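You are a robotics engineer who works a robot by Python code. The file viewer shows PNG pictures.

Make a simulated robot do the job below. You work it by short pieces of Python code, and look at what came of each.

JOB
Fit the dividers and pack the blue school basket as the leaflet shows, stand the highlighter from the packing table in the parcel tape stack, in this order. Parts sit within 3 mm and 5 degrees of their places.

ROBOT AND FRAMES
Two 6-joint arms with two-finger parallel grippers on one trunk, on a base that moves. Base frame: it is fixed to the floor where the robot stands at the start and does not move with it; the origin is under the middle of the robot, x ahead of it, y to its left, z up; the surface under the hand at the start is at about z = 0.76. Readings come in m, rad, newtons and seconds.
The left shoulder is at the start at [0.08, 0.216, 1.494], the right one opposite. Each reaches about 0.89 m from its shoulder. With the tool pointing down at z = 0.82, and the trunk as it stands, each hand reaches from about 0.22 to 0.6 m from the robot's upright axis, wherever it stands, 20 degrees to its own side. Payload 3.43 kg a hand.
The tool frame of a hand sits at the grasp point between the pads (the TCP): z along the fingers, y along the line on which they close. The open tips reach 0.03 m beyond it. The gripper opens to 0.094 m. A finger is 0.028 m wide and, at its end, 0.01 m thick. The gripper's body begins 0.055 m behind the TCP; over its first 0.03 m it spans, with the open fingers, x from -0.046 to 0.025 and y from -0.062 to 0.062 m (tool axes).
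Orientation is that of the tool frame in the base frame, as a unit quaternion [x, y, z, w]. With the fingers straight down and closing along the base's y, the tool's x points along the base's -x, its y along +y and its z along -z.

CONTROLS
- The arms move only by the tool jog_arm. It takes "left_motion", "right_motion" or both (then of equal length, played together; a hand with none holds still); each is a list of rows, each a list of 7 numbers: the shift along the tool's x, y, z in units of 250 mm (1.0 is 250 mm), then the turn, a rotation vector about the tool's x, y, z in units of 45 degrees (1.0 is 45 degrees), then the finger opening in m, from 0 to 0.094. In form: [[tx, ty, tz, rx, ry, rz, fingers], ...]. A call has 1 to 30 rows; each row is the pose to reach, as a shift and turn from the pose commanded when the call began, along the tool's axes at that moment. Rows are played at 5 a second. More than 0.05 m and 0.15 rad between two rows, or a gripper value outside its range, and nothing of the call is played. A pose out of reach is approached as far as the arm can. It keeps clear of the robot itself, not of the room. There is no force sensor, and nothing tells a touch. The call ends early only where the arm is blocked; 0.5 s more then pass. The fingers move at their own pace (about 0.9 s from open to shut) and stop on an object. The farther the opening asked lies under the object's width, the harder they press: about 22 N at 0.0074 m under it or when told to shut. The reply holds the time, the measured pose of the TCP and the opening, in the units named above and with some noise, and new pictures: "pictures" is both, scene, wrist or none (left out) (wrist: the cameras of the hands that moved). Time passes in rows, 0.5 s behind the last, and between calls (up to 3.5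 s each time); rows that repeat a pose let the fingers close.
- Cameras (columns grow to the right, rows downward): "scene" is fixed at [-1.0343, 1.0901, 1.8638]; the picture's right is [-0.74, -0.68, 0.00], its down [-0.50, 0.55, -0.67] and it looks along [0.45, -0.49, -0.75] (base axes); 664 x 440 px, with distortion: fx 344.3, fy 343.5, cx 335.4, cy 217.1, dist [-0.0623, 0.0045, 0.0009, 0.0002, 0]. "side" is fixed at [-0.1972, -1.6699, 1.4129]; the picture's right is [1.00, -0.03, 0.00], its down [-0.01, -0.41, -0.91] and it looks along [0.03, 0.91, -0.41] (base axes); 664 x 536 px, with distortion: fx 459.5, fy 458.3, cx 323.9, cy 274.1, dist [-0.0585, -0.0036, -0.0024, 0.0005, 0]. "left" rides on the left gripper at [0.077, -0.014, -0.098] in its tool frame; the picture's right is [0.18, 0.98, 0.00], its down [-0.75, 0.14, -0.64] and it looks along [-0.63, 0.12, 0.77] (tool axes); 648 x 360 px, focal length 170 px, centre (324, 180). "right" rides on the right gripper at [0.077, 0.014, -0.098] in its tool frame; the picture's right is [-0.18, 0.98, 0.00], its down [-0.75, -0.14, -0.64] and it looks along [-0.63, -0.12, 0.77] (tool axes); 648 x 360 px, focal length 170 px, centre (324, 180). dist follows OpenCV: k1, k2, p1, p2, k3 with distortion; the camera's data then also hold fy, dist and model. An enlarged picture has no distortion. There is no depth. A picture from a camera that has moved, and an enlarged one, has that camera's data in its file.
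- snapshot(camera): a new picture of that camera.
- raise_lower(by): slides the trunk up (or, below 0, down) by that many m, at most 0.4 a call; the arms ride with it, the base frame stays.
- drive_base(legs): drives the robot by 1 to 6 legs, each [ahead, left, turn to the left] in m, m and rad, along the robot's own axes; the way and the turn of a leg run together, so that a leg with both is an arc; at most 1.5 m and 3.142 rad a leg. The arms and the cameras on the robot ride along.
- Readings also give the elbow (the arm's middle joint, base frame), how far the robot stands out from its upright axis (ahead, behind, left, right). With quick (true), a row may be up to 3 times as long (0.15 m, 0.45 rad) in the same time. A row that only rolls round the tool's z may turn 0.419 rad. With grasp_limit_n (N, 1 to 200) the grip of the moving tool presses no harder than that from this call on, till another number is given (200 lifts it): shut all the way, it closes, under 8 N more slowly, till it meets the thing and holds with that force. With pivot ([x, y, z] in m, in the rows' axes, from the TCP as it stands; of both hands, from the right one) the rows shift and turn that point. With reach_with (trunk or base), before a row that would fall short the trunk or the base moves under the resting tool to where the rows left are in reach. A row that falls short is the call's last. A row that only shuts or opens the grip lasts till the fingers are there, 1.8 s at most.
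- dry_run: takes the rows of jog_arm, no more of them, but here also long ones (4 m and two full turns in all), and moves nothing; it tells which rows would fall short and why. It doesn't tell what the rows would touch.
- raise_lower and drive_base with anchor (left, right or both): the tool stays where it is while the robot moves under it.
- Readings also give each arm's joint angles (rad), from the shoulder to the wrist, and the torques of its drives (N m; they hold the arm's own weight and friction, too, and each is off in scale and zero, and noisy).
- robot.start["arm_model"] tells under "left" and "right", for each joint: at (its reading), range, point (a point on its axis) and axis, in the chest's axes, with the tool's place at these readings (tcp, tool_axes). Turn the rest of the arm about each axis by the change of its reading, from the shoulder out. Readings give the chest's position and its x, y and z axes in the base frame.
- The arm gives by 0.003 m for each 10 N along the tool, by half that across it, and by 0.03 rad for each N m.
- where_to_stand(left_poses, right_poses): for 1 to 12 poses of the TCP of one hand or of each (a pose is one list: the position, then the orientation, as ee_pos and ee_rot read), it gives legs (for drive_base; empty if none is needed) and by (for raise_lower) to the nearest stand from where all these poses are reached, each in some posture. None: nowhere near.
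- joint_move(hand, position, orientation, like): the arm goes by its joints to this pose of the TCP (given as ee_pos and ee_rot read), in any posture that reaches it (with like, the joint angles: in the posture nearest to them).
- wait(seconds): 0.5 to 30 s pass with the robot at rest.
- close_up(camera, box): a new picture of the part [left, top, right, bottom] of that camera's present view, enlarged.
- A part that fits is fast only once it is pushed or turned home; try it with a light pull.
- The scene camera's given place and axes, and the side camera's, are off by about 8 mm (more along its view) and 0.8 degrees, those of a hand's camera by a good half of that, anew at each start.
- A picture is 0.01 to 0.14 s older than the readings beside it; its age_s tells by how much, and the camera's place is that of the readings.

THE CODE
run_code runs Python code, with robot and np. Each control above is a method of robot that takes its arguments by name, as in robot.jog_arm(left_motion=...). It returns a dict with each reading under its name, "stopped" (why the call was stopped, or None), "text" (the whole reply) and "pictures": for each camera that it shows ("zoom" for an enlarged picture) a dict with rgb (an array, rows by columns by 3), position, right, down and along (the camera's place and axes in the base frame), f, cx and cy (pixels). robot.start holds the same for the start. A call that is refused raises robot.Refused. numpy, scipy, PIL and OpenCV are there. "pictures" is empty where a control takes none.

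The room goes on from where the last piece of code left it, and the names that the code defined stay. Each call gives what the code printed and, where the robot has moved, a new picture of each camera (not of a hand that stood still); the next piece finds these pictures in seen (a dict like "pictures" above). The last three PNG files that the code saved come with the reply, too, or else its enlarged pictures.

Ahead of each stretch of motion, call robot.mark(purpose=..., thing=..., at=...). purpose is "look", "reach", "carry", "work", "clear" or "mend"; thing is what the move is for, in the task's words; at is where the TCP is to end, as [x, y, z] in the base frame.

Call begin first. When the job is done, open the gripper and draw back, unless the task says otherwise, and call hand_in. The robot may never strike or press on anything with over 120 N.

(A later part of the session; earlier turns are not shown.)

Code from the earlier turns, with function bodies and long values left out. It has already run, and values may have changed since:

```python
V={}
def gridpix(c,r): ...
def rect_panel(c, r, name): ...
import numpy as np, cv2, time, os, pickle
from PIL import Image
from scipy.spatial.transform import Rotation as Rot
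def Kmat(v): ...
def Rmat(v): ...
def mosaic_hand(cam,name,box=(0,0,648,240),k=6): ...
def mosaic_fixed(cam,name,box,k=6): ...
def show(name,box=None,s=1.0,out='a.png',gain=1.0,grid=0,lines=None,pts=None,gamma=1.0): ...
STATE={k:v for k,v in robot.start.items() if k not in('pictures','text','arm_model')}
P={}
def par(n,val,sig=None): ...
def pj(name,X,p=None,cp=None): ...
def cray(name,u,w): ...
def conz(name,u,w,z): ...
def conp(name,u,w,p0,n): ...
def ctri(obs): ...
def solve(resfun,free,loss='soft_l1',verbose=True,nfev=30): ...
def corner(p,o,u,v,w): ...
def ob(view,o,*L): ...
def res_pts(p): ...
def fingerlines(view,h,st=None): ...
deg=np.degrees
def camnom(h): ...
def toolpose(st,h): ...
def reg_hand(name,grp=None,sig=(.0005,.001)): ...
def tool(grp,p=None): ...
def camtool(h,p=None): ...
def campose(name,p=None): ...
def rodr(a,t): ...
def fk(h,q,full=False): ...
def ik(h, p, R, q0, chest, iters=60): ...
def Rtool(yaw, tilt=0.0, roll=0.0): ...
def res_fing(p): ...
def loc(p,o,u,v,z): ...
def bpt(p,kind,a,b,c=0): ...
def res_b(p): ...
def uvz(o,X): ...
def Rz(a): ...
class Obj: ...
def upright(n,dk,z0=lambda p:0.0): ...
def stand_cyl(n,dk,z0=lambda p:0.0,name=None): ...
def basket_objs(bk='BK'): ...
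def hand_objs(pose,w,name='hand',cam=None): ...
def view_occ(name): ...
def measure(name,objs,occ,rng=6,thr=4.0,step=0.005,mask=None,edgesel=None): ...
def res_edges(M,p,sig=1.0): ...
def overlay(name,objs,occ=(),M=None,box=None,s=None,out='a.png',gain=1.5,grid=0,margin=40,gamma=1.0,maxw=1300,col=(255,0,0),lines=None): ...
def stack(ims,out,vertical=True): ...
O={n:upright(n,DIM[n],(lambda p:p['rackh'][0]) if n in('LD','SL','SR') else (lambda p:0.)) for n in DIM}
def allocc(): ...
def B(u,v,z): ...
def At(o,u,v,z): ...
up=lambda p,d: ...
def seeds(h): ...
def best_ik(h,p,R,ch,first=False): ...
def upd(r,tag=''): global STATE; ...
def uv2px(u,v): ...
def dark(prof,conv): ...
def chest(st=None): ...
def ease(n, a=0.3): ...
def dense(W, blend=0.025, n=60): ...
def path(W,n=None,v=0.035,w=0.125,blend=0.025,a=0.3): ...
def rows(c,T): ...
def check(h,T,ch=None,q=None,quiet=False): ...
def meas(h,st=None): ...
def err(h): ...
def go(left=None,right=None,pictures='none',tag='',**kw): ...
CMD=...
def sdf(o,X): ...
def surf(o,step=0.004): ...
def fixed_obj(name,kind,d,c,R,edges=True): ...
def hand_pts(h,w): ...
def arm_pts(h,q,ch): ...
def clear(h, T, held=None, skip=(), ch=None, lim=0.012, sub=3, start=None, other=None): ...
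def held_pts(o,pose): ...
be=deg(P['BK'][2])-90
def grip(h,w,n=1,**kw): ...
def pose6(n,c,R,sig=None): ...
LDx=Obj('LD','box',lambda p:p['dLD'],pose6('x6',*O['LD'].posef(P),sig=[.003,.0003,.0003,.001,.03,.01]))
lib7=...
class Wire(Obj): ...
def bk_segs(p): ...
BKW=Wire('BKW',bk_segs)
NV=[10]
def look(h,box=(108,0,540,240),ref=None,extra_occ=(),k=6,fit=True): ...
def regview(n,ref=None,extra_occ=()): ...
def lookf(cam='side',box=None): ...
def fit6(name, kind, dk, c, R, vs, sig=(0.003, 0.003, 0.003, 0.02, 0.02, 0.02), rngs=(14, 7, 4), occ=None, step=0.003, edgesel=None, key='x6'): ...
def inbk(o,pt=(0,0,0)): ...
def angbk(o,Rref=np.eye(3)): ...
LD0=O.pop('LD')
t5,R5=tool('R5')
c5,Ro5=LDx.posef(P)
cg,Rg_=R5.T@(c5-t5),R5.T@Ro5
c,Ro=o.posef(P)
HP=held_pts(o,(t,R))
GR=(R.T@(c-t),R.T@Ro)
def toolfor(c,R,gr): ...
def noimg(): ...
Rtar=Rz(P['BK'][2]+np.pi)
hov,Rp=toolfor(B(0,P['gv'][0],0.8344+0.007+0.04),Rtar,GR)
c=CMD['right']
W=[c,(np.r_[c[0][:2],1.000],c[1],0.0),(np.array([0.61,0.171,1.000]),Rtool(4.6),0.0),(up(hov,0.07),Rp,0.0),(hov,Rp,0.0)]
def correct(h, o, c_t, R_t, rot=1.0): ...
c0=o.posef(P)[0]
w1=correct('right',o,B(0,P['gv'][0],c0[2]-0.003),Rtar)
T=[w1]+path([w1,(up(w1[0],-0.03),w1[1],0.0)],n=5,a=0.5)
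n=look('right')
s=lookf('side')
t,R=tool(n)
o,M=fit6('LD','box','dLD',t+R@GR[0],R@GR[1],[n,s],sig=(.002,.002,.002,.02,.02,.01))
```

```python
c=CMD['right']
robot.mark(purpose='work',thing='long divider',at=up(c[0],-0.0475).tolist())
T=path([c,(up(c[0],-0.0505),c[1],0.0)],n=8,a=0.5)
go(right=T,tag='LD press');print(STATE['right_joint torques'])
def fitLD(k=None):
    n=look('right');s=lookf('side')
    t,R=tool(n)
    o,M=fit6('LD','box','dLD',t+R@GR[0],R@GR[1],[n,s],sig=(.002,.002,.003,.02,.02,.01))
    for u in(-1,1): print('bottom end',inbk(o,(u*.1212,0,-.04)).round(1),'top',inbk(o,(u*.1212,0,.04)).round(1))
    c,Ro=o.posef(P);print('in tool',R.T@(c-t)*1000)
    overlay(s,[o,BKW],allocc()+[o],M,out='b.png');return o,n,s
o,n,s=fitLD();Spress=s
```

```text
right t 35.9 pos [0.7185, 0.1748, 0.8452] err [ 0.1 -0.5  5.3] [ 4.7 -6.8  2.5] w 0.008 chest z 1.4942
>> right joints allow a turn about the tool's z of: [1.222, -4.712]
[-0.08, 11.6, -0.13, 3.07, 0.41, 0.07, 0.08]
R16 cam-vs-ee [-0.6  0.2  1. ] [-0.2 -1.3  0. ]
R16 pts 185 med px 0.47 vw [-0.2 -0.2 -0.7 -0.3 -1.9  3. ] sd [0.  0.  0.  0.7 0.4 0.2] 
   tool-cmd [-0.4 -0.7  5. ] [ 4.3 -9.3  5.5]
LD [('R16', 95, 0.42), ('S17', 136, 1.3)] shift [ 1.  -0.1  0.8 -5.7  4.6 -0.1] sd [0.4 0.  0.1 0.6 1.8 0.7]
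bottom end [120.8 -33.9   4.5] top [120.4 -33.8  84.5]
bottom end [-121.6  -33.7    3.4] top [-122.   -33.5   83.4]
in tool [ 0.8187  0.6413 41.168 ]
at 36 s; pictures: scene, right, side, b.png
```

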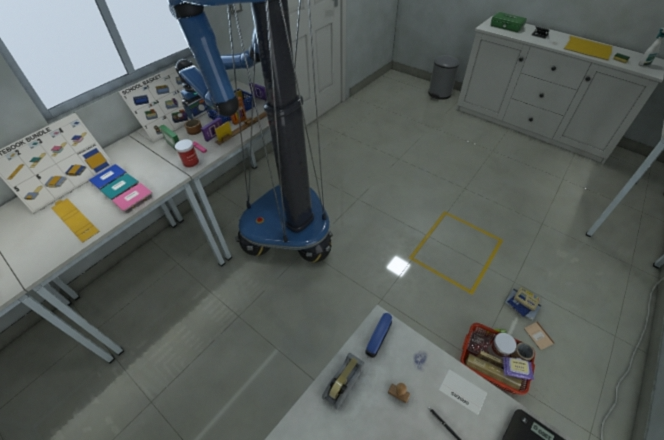

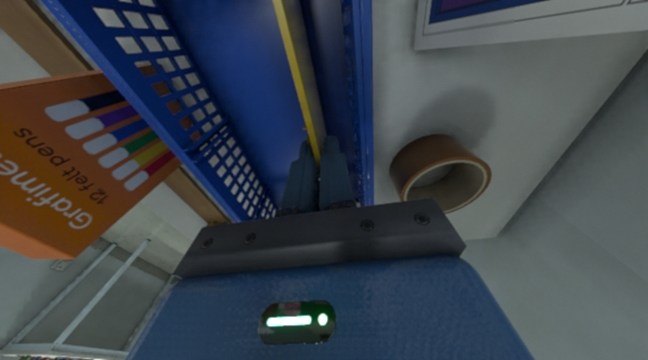

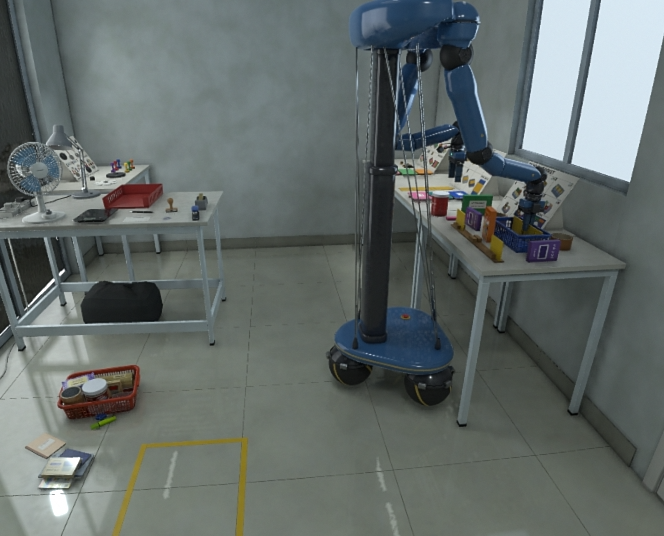

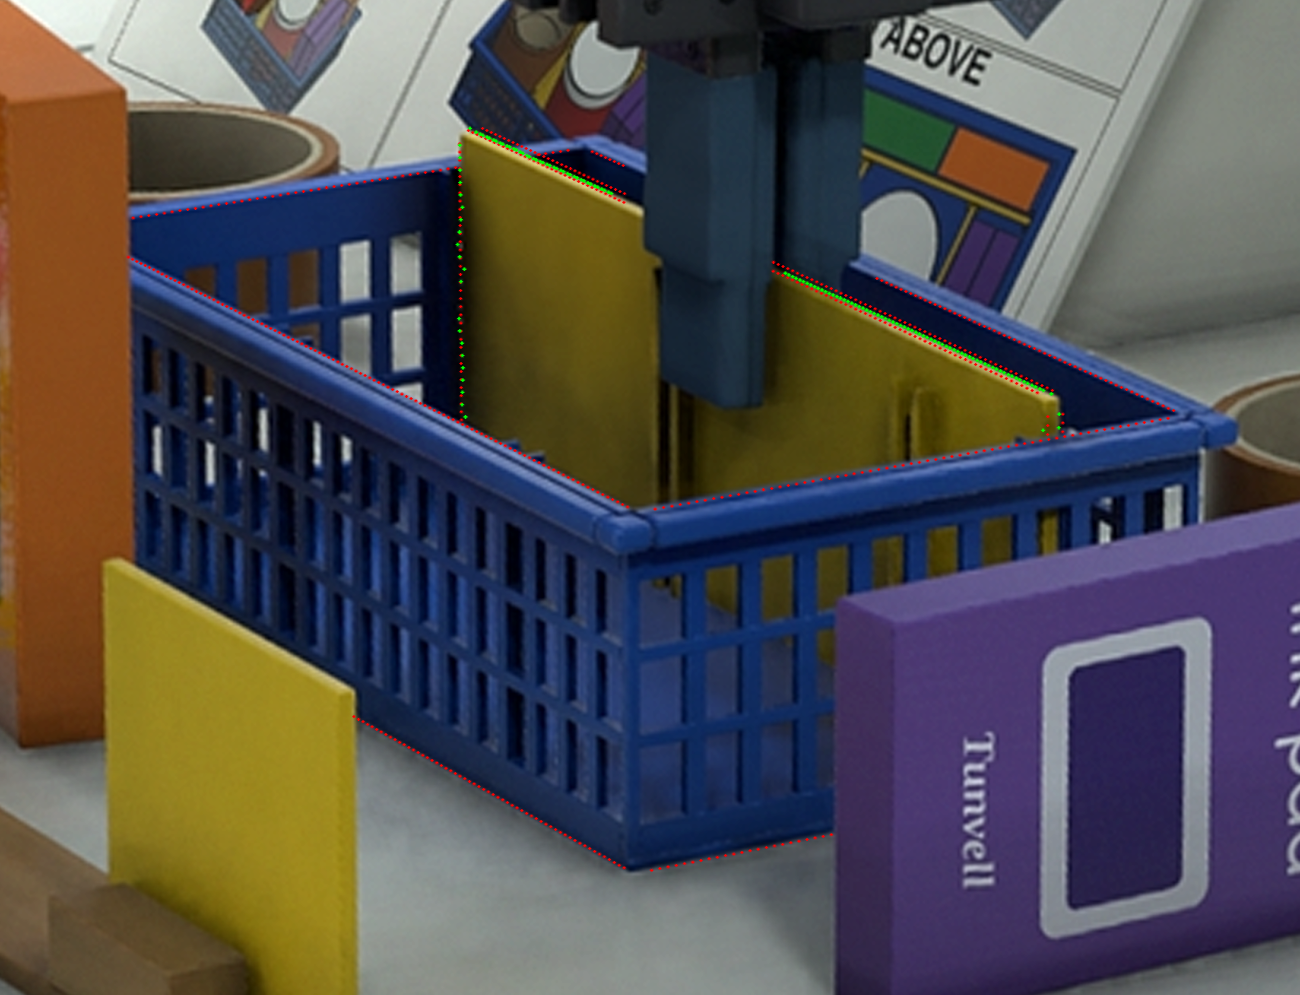

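```python
c=CMD['right'];Cpress=c
T=path([c,(up(c[0],0.0085),c[1],0.0)],n=3)
go(right=T,tag='LD pull');print(STATE['right_joint torques'])
s=lookf('side')
def shift(a,b,box):
    l,t,r,bb=box
    A=cv2.cvtColor(V[a]['rgb'],cv2.COLOR_RGB2GRAY).astype(np.float32);Bm=cv2.cvtColor(V[b]['rgb'],cv2.COLOR_RGB2GRAY).astype(np.float32)
    res=cv2.matchTemplate(Bm[t-16:bb+16,l-16:r+16],A[t:bb,l:r],cv2.TM_CCOEFF_NORMED);j,i=np.unravel_index(res.argmax(),res.shape)
    f=lambda a,b,c:0.5*(a-c)/(a-2*b+c)
    try: return round(float(i-16+f(*res[j,i-1:i+2])),2),round(float(j-16+f(*res[j-1:j+2,i])),2),round(float(res.max()),3)
    except Exception: return None
def shifts(a,b,pts,hw=14):
    for k,X in pts.items():
        q=pj(a,X)[0].astype(int);print('  ',k,shift(a,b,(q[0]-hw,q[1]-hw,q[0]+hw,q[1]+hw)))
PTS={'rim NR':B(-.125,.068,.833),'rim FR':B(-.125,-.07,.833),'left wall':B(.1225,0.0,.81),'near wall':B(0.03,.067,.80),'LD topL':B(.121,-.033,.843),'LD topR':B(-.121,-.033,.843),'ref':At('SR',-.047,0,.845)}
shifts(Spress,s,PTS)
stack([show(Spress,(150,200,600,520),s=2.4,out=None,gain=1.8),show(s,(150,200,600,520),s=2.4,out=None,gain=1.8)],'a.png');
```

```text
right t 37.0 pos [0.7182, 0.1755, 0.8495] err [-0.2  0.2  1.1] [ 5.9 -2.5  5.3] w 0.008 chest z 1.4933
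>> right joints allow a turn about the tool's z of: [1.222, -4.712]
[1.18, 15.77, -0.31, 5.93, 0.03, -0.1, 0.03]
   rim NR (-0.28, -0.0, 0.946)
   rim FR (-0.0, -0.0, 0.996)
   left wall (-0.0, -0.08, 0.999)
   near wall (-0.03, -0.03, 0.991)
   LD topL (0.94, -3.52, 0.841)
   LD topR (-1.82, -5.1, 0.772)
   ref (0.01, 0.0, 0.999)
at 37 s; pictures: scene, right, side, a.png
```

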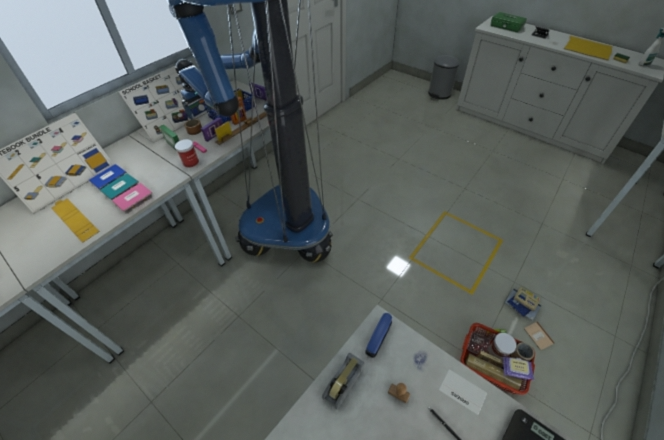

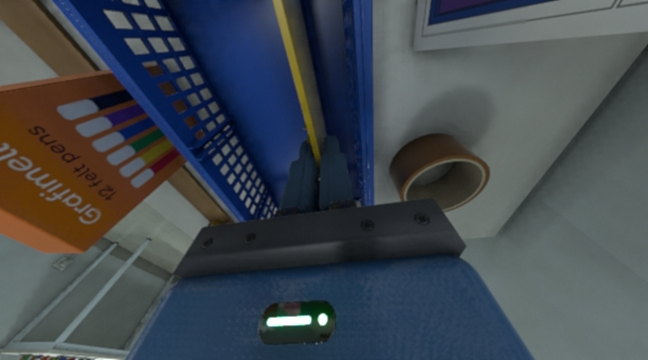

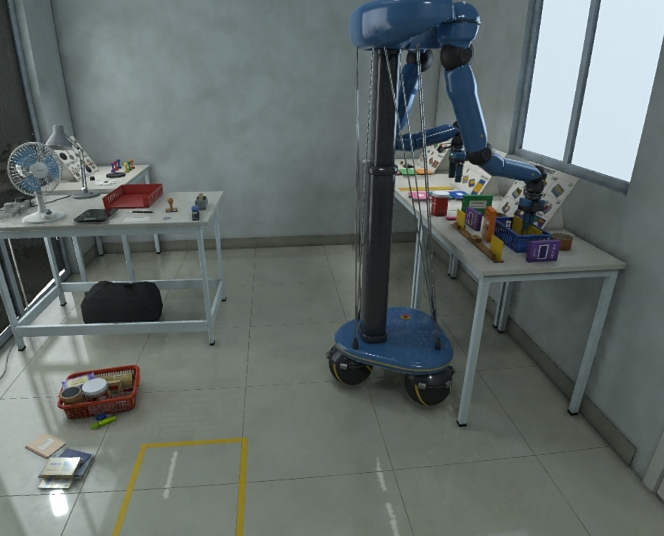

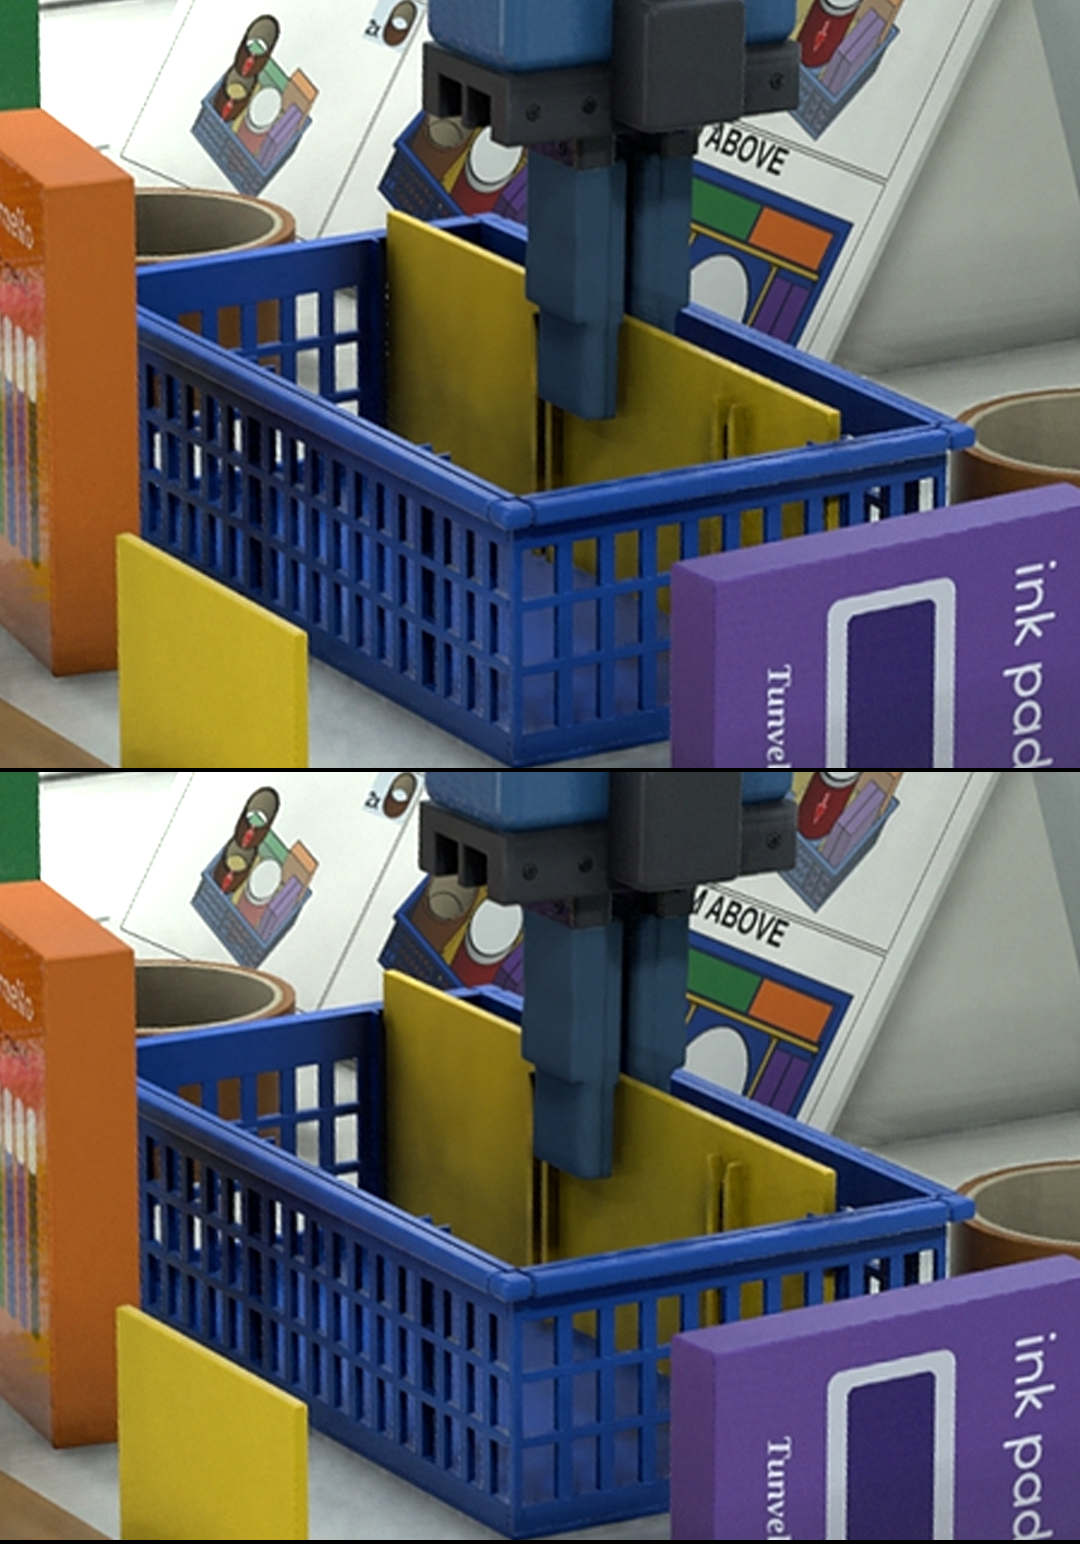

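```python
c=CMD['right'];zn=c[0][2]-0.0034
robot.mark(purpose='work',thing='long divider',at=[float(c[0][0]),float(c[0][1]),0.846])
top=(np.r_[c[0][:2]+[-0.0005,-0.0003],zn+0.076],c[1],0.0)
go(right=path([c,top],n=7,a=0.5),tag='LD clear')
n=look('right',(216,0,432,240));s=lookf('side')
t,R=tool(n)
o,M=fit6('LD','box','dLD',t+R@GR[0],R@GR[1],[n,s],sig=(.002,.002,.003,.02,.02,.01))
for u in(-1,1): print('bottom end',inbk(o,(u*.1212,0,-.04)).round(1),'top',inbk(o,(u*.1212,0,.04)).round(1))
c_,Ro=o.posef(P);print('in tool',R.T@(c_-t)*1000)
overlay(s,[o,BKW],allocc()+[o],M,out='b.png');
```

```text
right t 38.7 pos [0.7181, 0.1757, 0.9215] err [0.2 0.7 0.5] [-1.4  4.3  2.5] w 0.008 chest z 1.4933
>> right joints allow a turn about the tool's z of: [1.222, -4.712]
R19 cam-vs-ee [-0.2  0.8 -0.1] [ 0.7 -0.3  0. ]
R19 pts 213 med px 0.43 vw [-0.1 -0.5 -1.4 -0.4 -3.1  0.7] sd [0.1 0.1 0.1 0.9 0.7 0.3] 
   tool-cmd [-0.   0.6 -1. ] [-1.4  1.1  3.2]
LD [('R19', 94, 0.22), ('S20', 262, 0.56)] shift [-0.2 -0.2 -0.6 -0.4  0.3  0.4] sd [0.3 0.  0.1 0.5 1.1 0.6]
bottom end [122.4 -33.4  77. ] top [122.8 -33.7 157. ]
bottom end [-120.   -32.7   78.1] top [-119.6  -33.   158.1]
in tool [ 2.0133  0.6084 42.6177]
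at 39 s; pictures: scene, right, side, b.png
```

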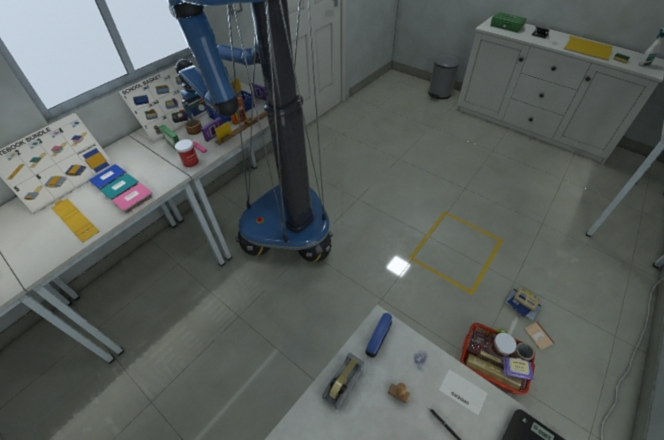

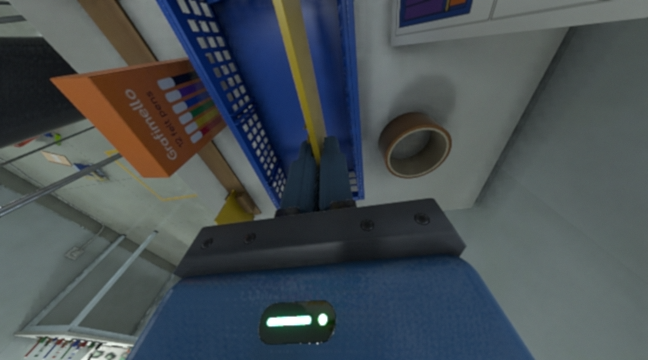

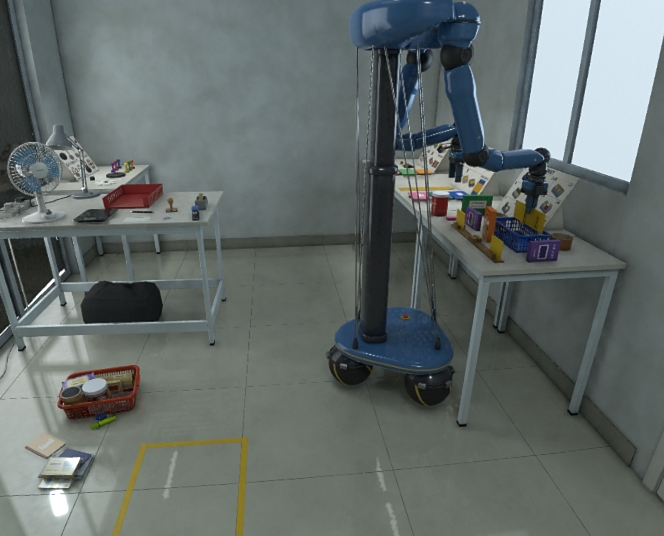

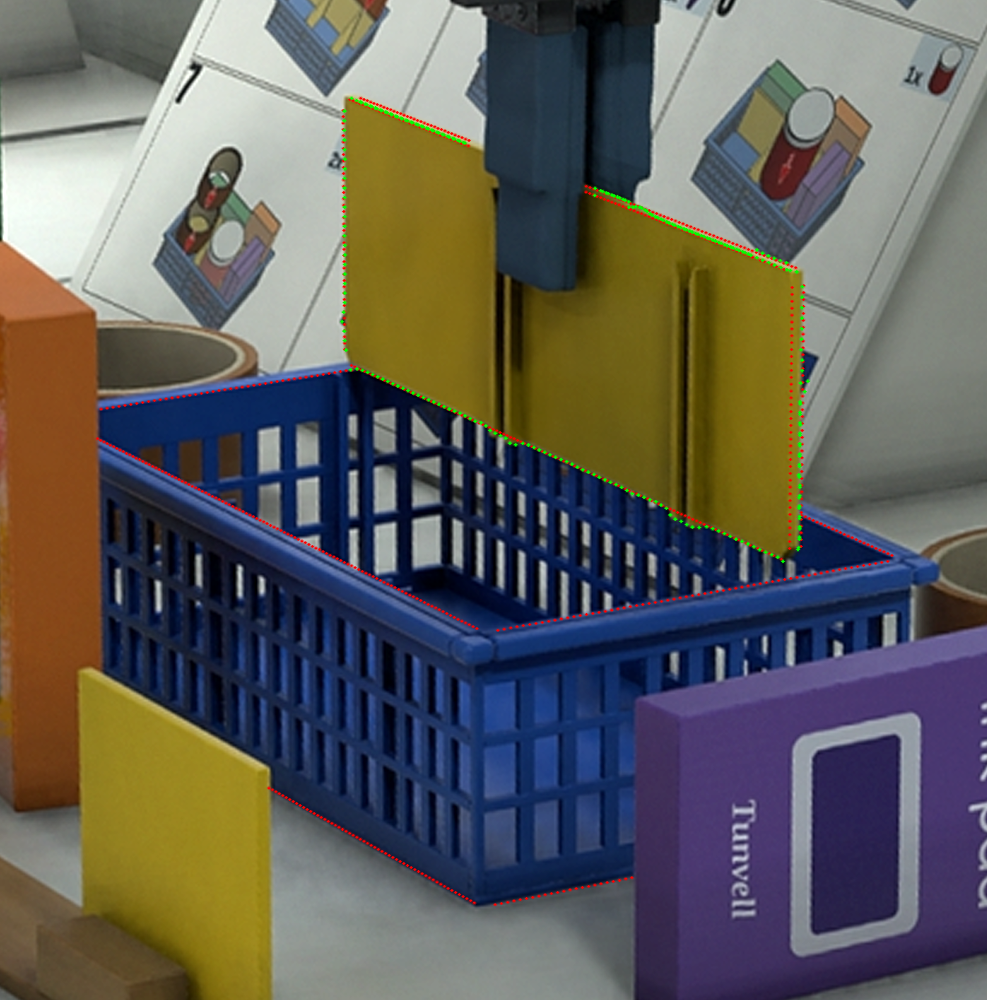

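```python
c=CMD['right']
xy=Cpress[0][:2]+[-0.0003,-0.0004]
T=path([c,(np.r_[xy,c[0][2]-0.006],c[1],0.0),(np.r_[xy,zn-0.009],c[1],0.0)],n=11,a=0.5,blend=0.002)
T+=[T[-1]]
go(right=T,tag='LD press2');print(STATE['right_joint torques'])
s=lookf('side');shifts(Spress,s,PTS);Spress2=s
stack([show(Spress,(250,200,600,420),s=3.4,out=None,gain=1.8),show(s,(250,200,600,420),s=3.4,out=None,gain=1.8)],'a.png');
```

```text
right t 41.2 pos [0.7182, 0.1752, 0.8462] err [ 0.1  0.3 10.2] [ 1.7 -4.1  2.5] w 0.008 chest z 1.4936
>> right joints allow a turn about the tool's z of: [1.222, -4.712]
[0.41, 10.05, -0.25, 1.33, 0.38, 0.73, -0.01]
   rim NR (-1.16, 0.13, 0.965)
   rim FR (-0.29, 0.18, 0.97)
   left wall (-0.33, 0.18, 0.975)
   near wall (-0.66, 0.11, 0.914)
   LD topL (-0.22, 0.21, 0.989)
   LD topR (-1.02, 0.08, 0.989)
   ref (-0.1, 0.02, 0.994)
at 41 s; pictures: scene, right, side, a.png
```

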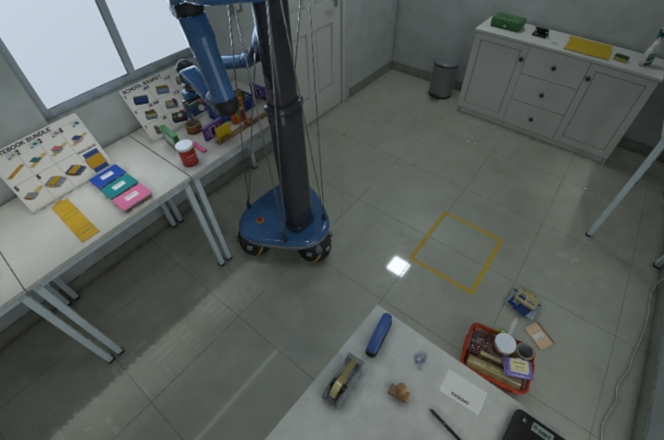

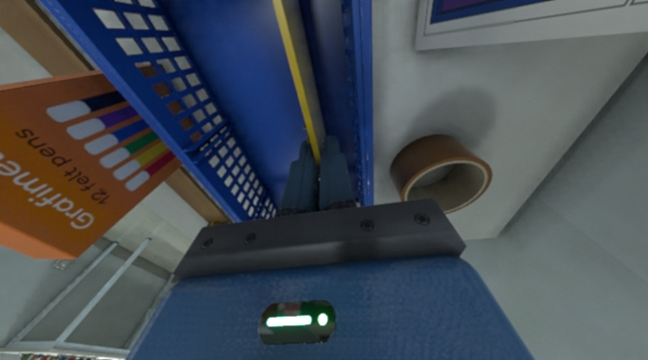

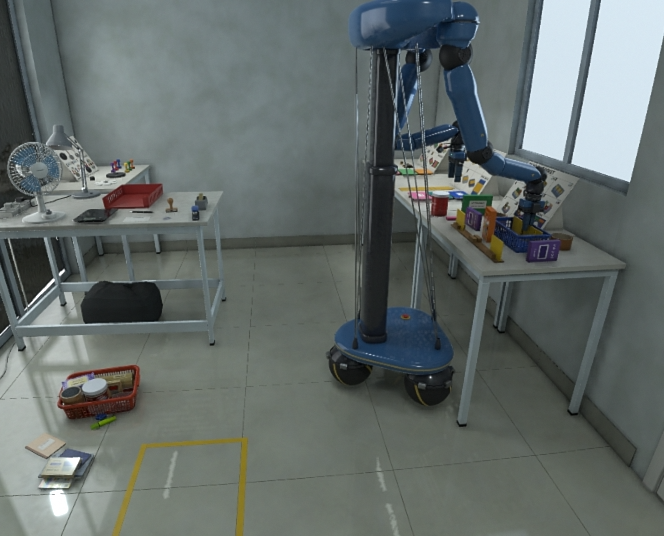

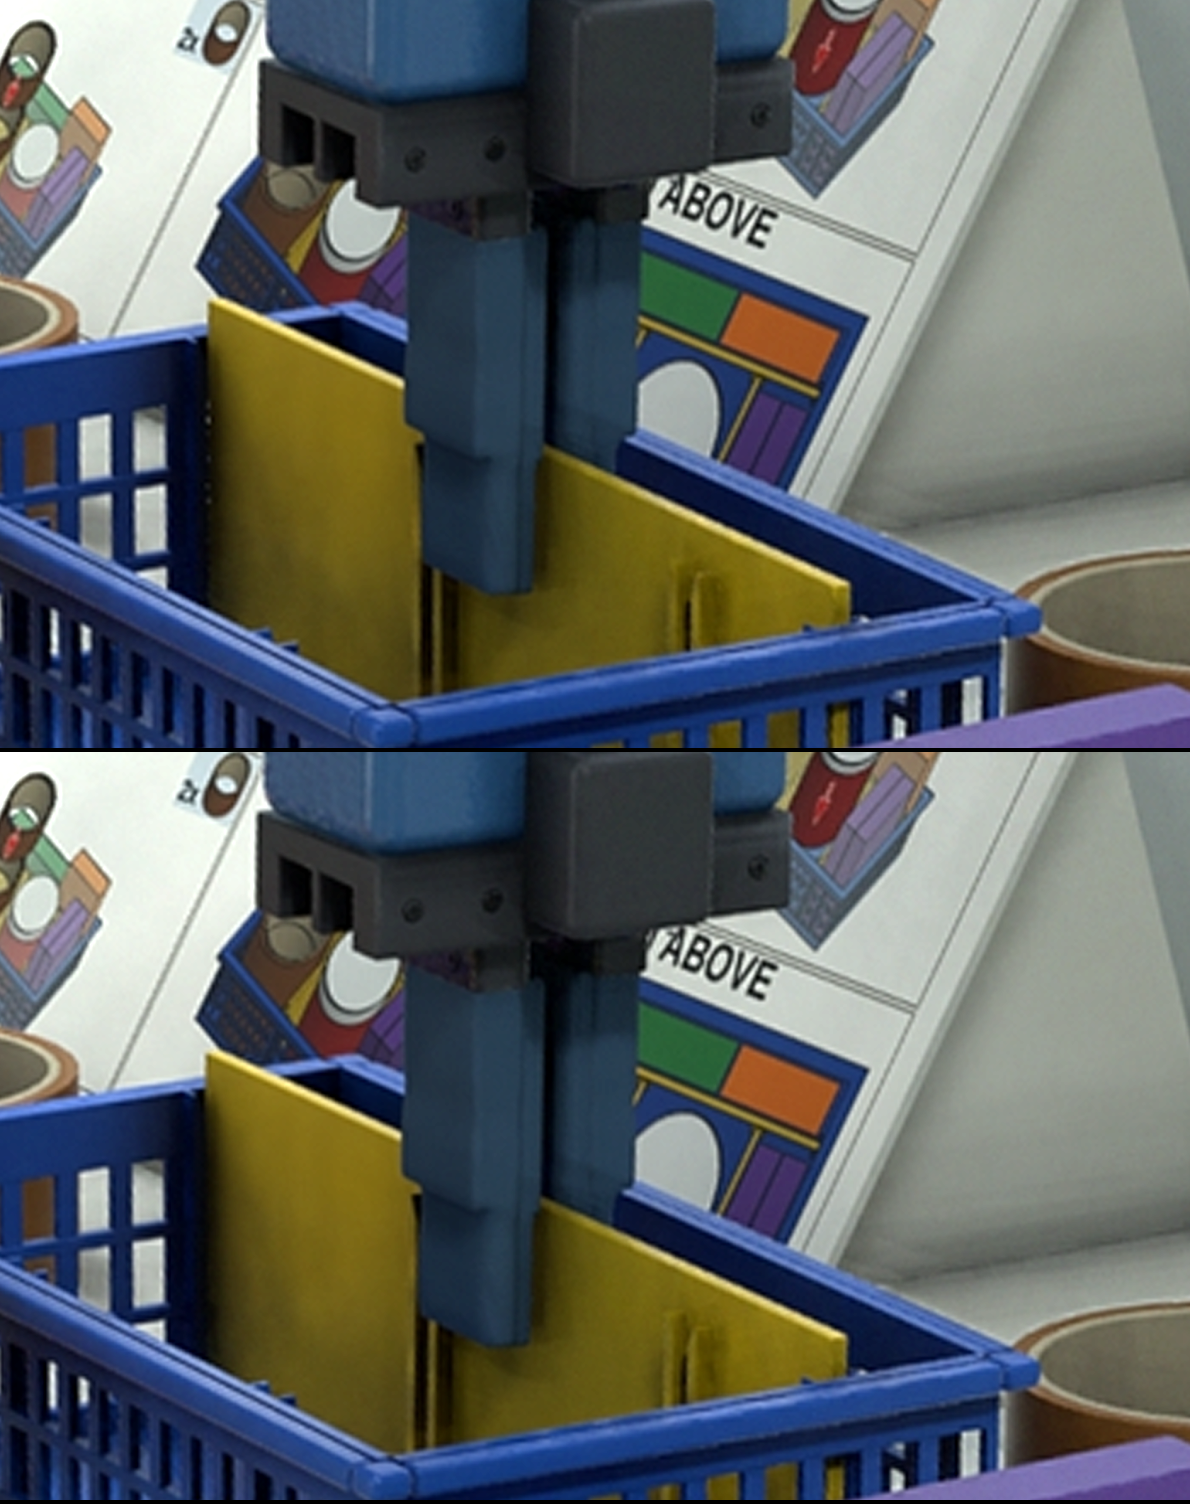

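```python
c=CMD['right']
T=path([c,(up(c[0],-0.008),c[1],0.0)],n=3,a=0.5)
go(right=T,tag='LD press3');print(STATE['right_joint torques'])
s=lookf('side');PTS['finger']=B(0,-.02,.82);shifts(Spress2,s,PTS);Spress3=s
noimg()
```

```text
right t 42.2 pos [0.7192, 0.1749, 0.8411] err [ 1.1 -0.  13.1] [-1.  -7.   2.5] w 0.0084 chest z 1.4933
>> right joints allow a turn about the tool's z of: [1.222, -4.712]
[0.53, 6.56, -0.2, -1.78, 0.67, 1.23, 0.0]
   rim NR (1.15, -0.19, 0.969)
   rim FR (0.52, -0.15, 0.963)
   left wall (0.79, -0.19, 0.982)
   near wall (1.05, -0.44, 0.942)
   LD topL (0.3, -0.26, 0.982)
   LD topR (1.2, -0.17, 0.99)
   ref (0.18, -0.03, 0.988)
   finger (0.84, 4.6, 0.984)
at 42 s; pictures: scene, right, side, none.png
```

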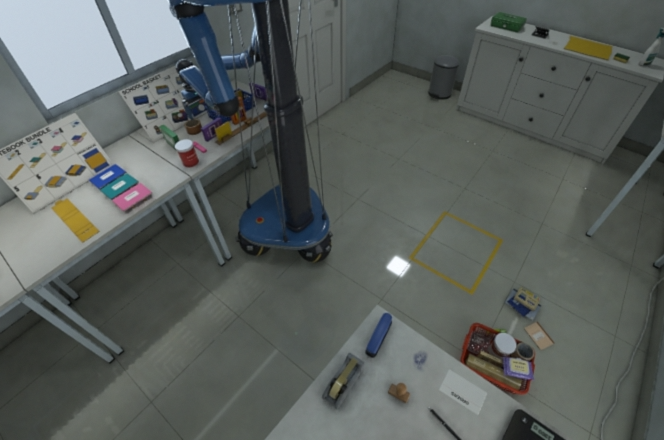

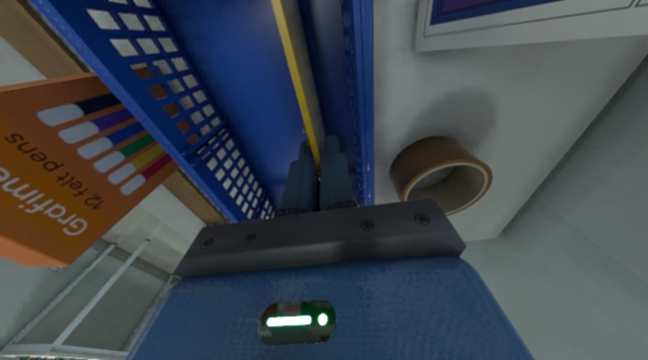

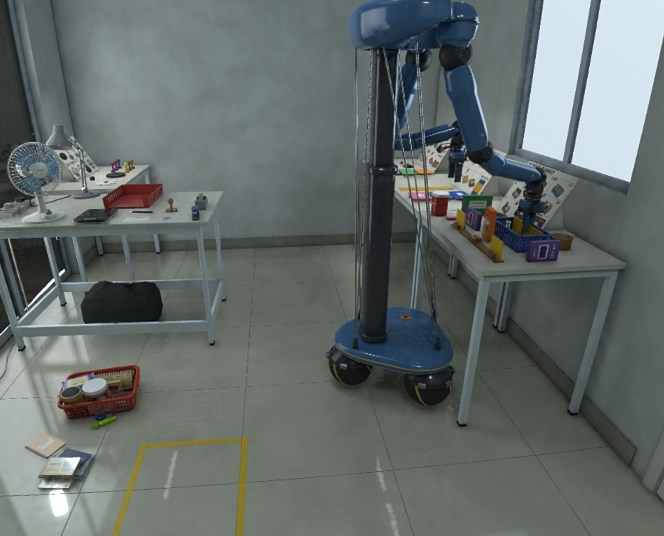

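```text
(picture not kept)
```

```python
c=CMD['right']
T=path([c,(up(c[0],0.0158),c[1],0.0)],n=4,a=0.5)
go(right=T,tag='LD pull2');print(STATE['right_joint torques'])
s=lookf('side');shifts(Spress3,s,PTS)
stack([show(Spress3,(250,200,600,420),s=3.4,out=None,gain=1.8),show(s,(250,200,600,420),s=3.4,out=None,gain=1.8)],'a.png');
```

```text
right t 43.5 pos [0.7177, 0.1754, 0.8434] err [-0.4  0.5 -0.4] [-1.3  1.5  2.5] w 0.0078 chest z 1.4929
>> right joints allow a turn about the tool's z of: [1.222, -4.712]
[1.05, 15.71, -0.29, 5.47, 0.02, -0.06, -0.02]
   rim NR (-1.59, 0.1, 0.944)
   rim FR (-0.72, 0.17, 0.96)
   left wall (-0.9, 0.1, 0.985)
   near wall (-1.3, 0.34, 0.908)
   LD topL (0.17, -1.16, 0.934)
   LD topR (-0.71, -2.11, 0.845)
   ref (-0.21, 0.04, 0.984)
   finger (-1.04, -2.21, 0.989)
at 43 s; pictures: scene, side, a.png
```

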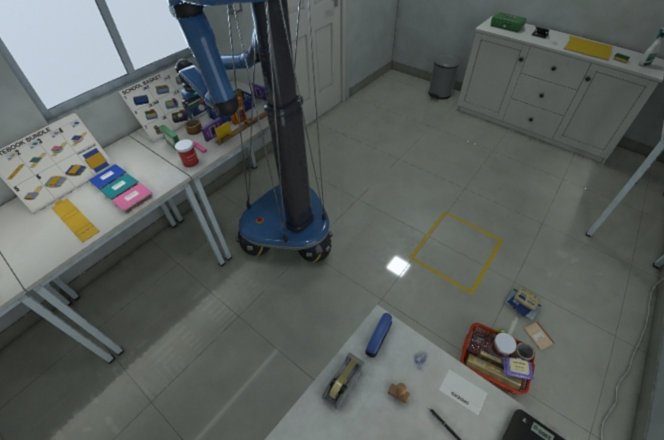

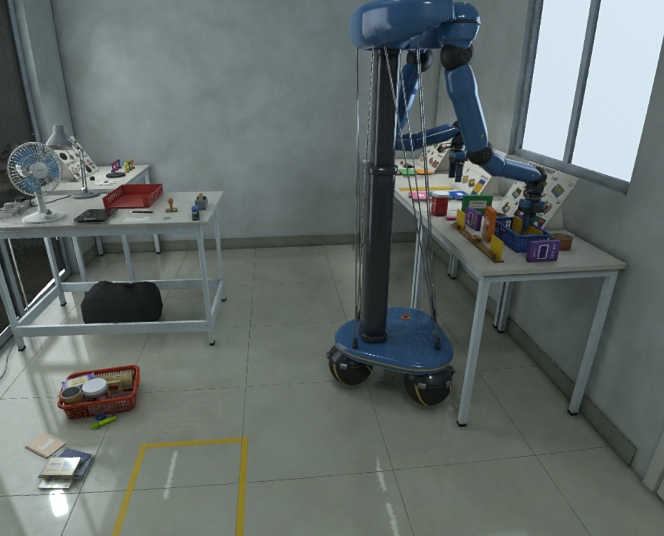

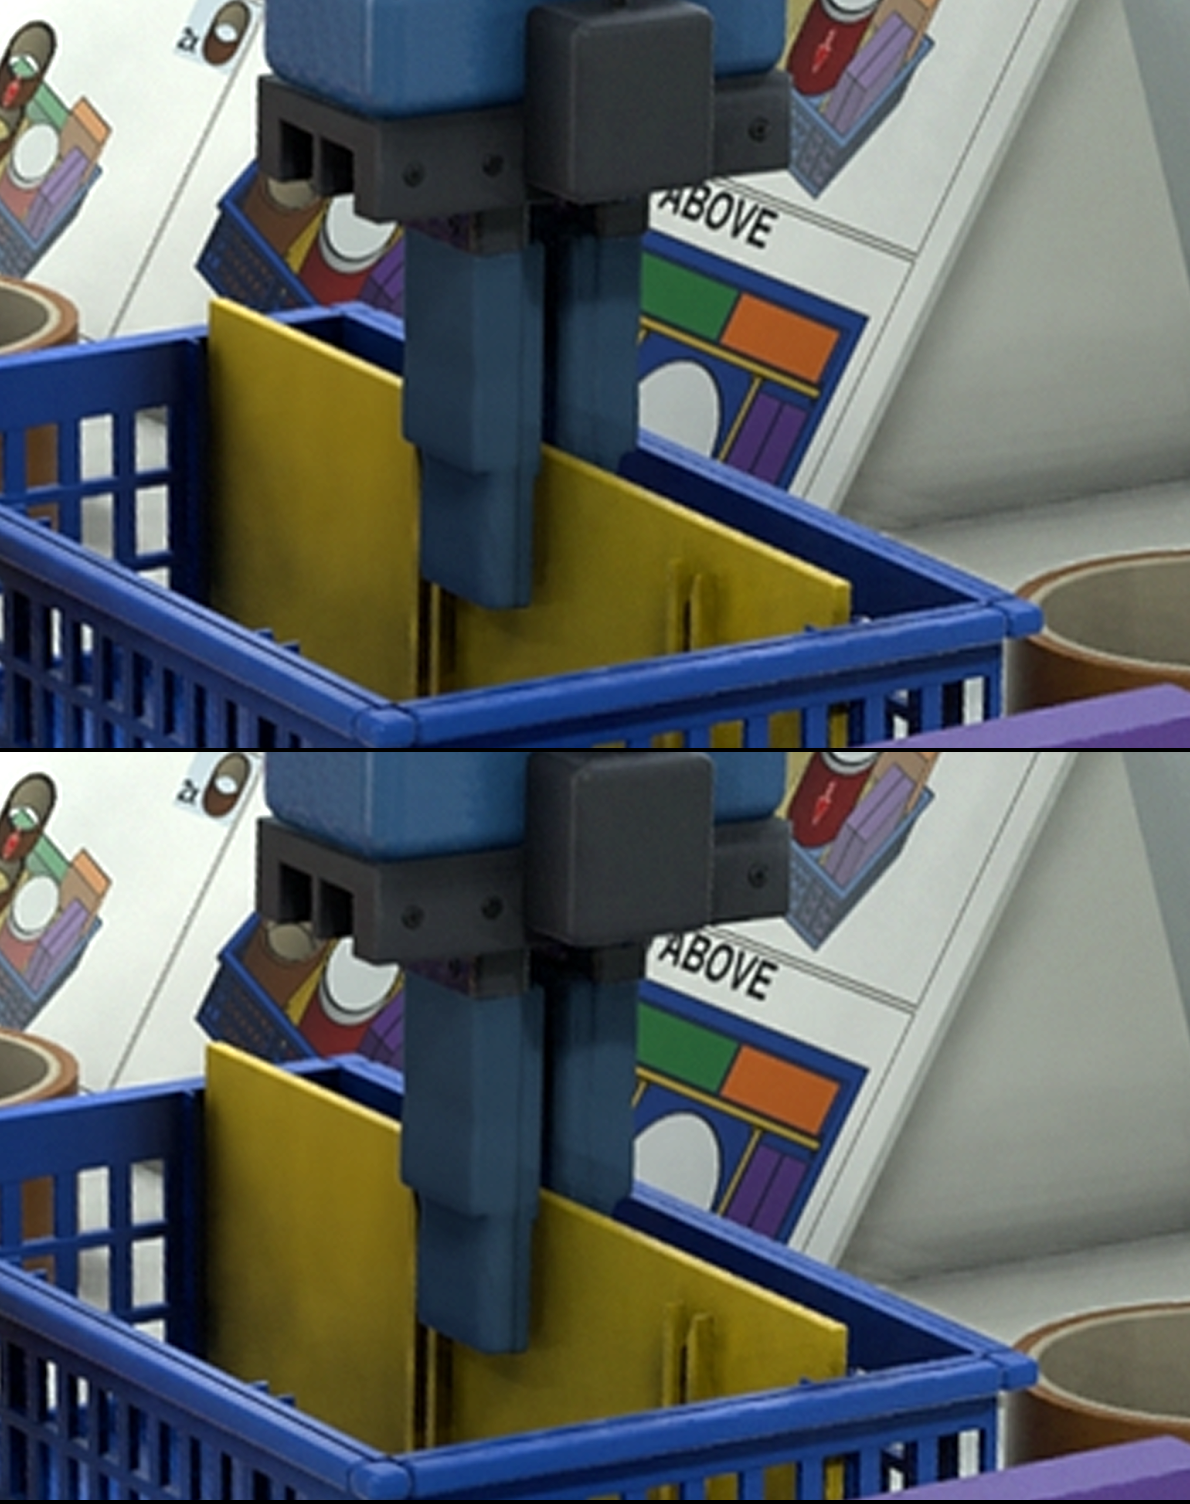

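```python
reg_hand('R3',sig=(.0008,.0012));regview('R3',extra_occ=[LD0])
def fl_segs(p):
    c=[bpt(p,'if',a,b) for a,b in((1,1),(1,-1),(-1,-1),(-1,1))];return [(c[i],c[(i+1)%4]) for i in range(4)]
FLW=Wire('floor',fl_segs)
ims=[]
for v in('R1','R3','R12','L0','S0'):
    sel=lambda o,C,X:np.ones(len(C),bool)
    M=measure(v,[FLW],allocc(),rng=5 if v[0]!='S' else 3,thr=1.0,step=0.003)
    if not M: continue
    f0=P['floor'].copy()
    for e in range(4):
        m=M[0];I=m[2][:,0]==e
        if I.sum()<6: continue
        mm=[(m[0],m[1],m[2][I],m[3][I],m[4][I])]
        r0=np.median(res_edges(mm,P));p=dict(P);p['floor']=f0+0.001;r1=np.median(res_edges(mm,p))
        print(v,e,I.sum(),'px/mm %.2f'%(r1-r0),'floor %.2f'%(f0[0]*1000-r0/(r1-r0)),'scatter %.2f'%np.median(np.abs(res_edges(mm,P)-r0)))
    if v in('R1','R3'): ims.append(overlay(v,[FLW],allocc(),M,out=None,gain=2.5,gamma=.8,maxw=1000))
stack(ims,'a.png')
# rim and divider top in the same side picture
show(Spress3,(440,335,530,400),s=12,out='b.png',gain=2,grid=10);show(Spress3,(275,270,365,335),s=12,out='c.png',gain=2,grid=10);
```

```text
R3 pts 411 med px 0.55 vw [-0.4 -0.7  0.9  0.8  1.3 -1. ] sd [0.1 0.1 0.  0.4 0.4 0.2] 
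   tool-cmd [-1.6 -2.1 85.2] [  -43.2    -3.6 -3133.3]
R1 1 75 px/mm -0.93 floor 3.04 scatter 0.13
R1 2 40 px/mm -1.76 floor 2.27 scatter 1.19
R3 0 25 px/mm -1.90 floor 2.78 scatter 0.38
R3 1 54 px/mm -0.77 floor 4.92 scatter 0.20
R3 3 68 px/mm -1.32 floor 5.48 scatter 0.69
R12 1 64 px/mm -0.24 floor 12.84 scatter 0.58
R12 3 67 px/mm -1.92 floor 4.86 scatter 0.87
L0 1 24 px/mm -1.61 floor 2.90 scatter 0.13
L0 2 17 px/mm -2.41 floor 2.42 scatter 0.28
S0 1 16 px/mm -1.20 floor 2.52 scatter 0.09
at 43 s; pictures: a.png, b.png, c.png
```

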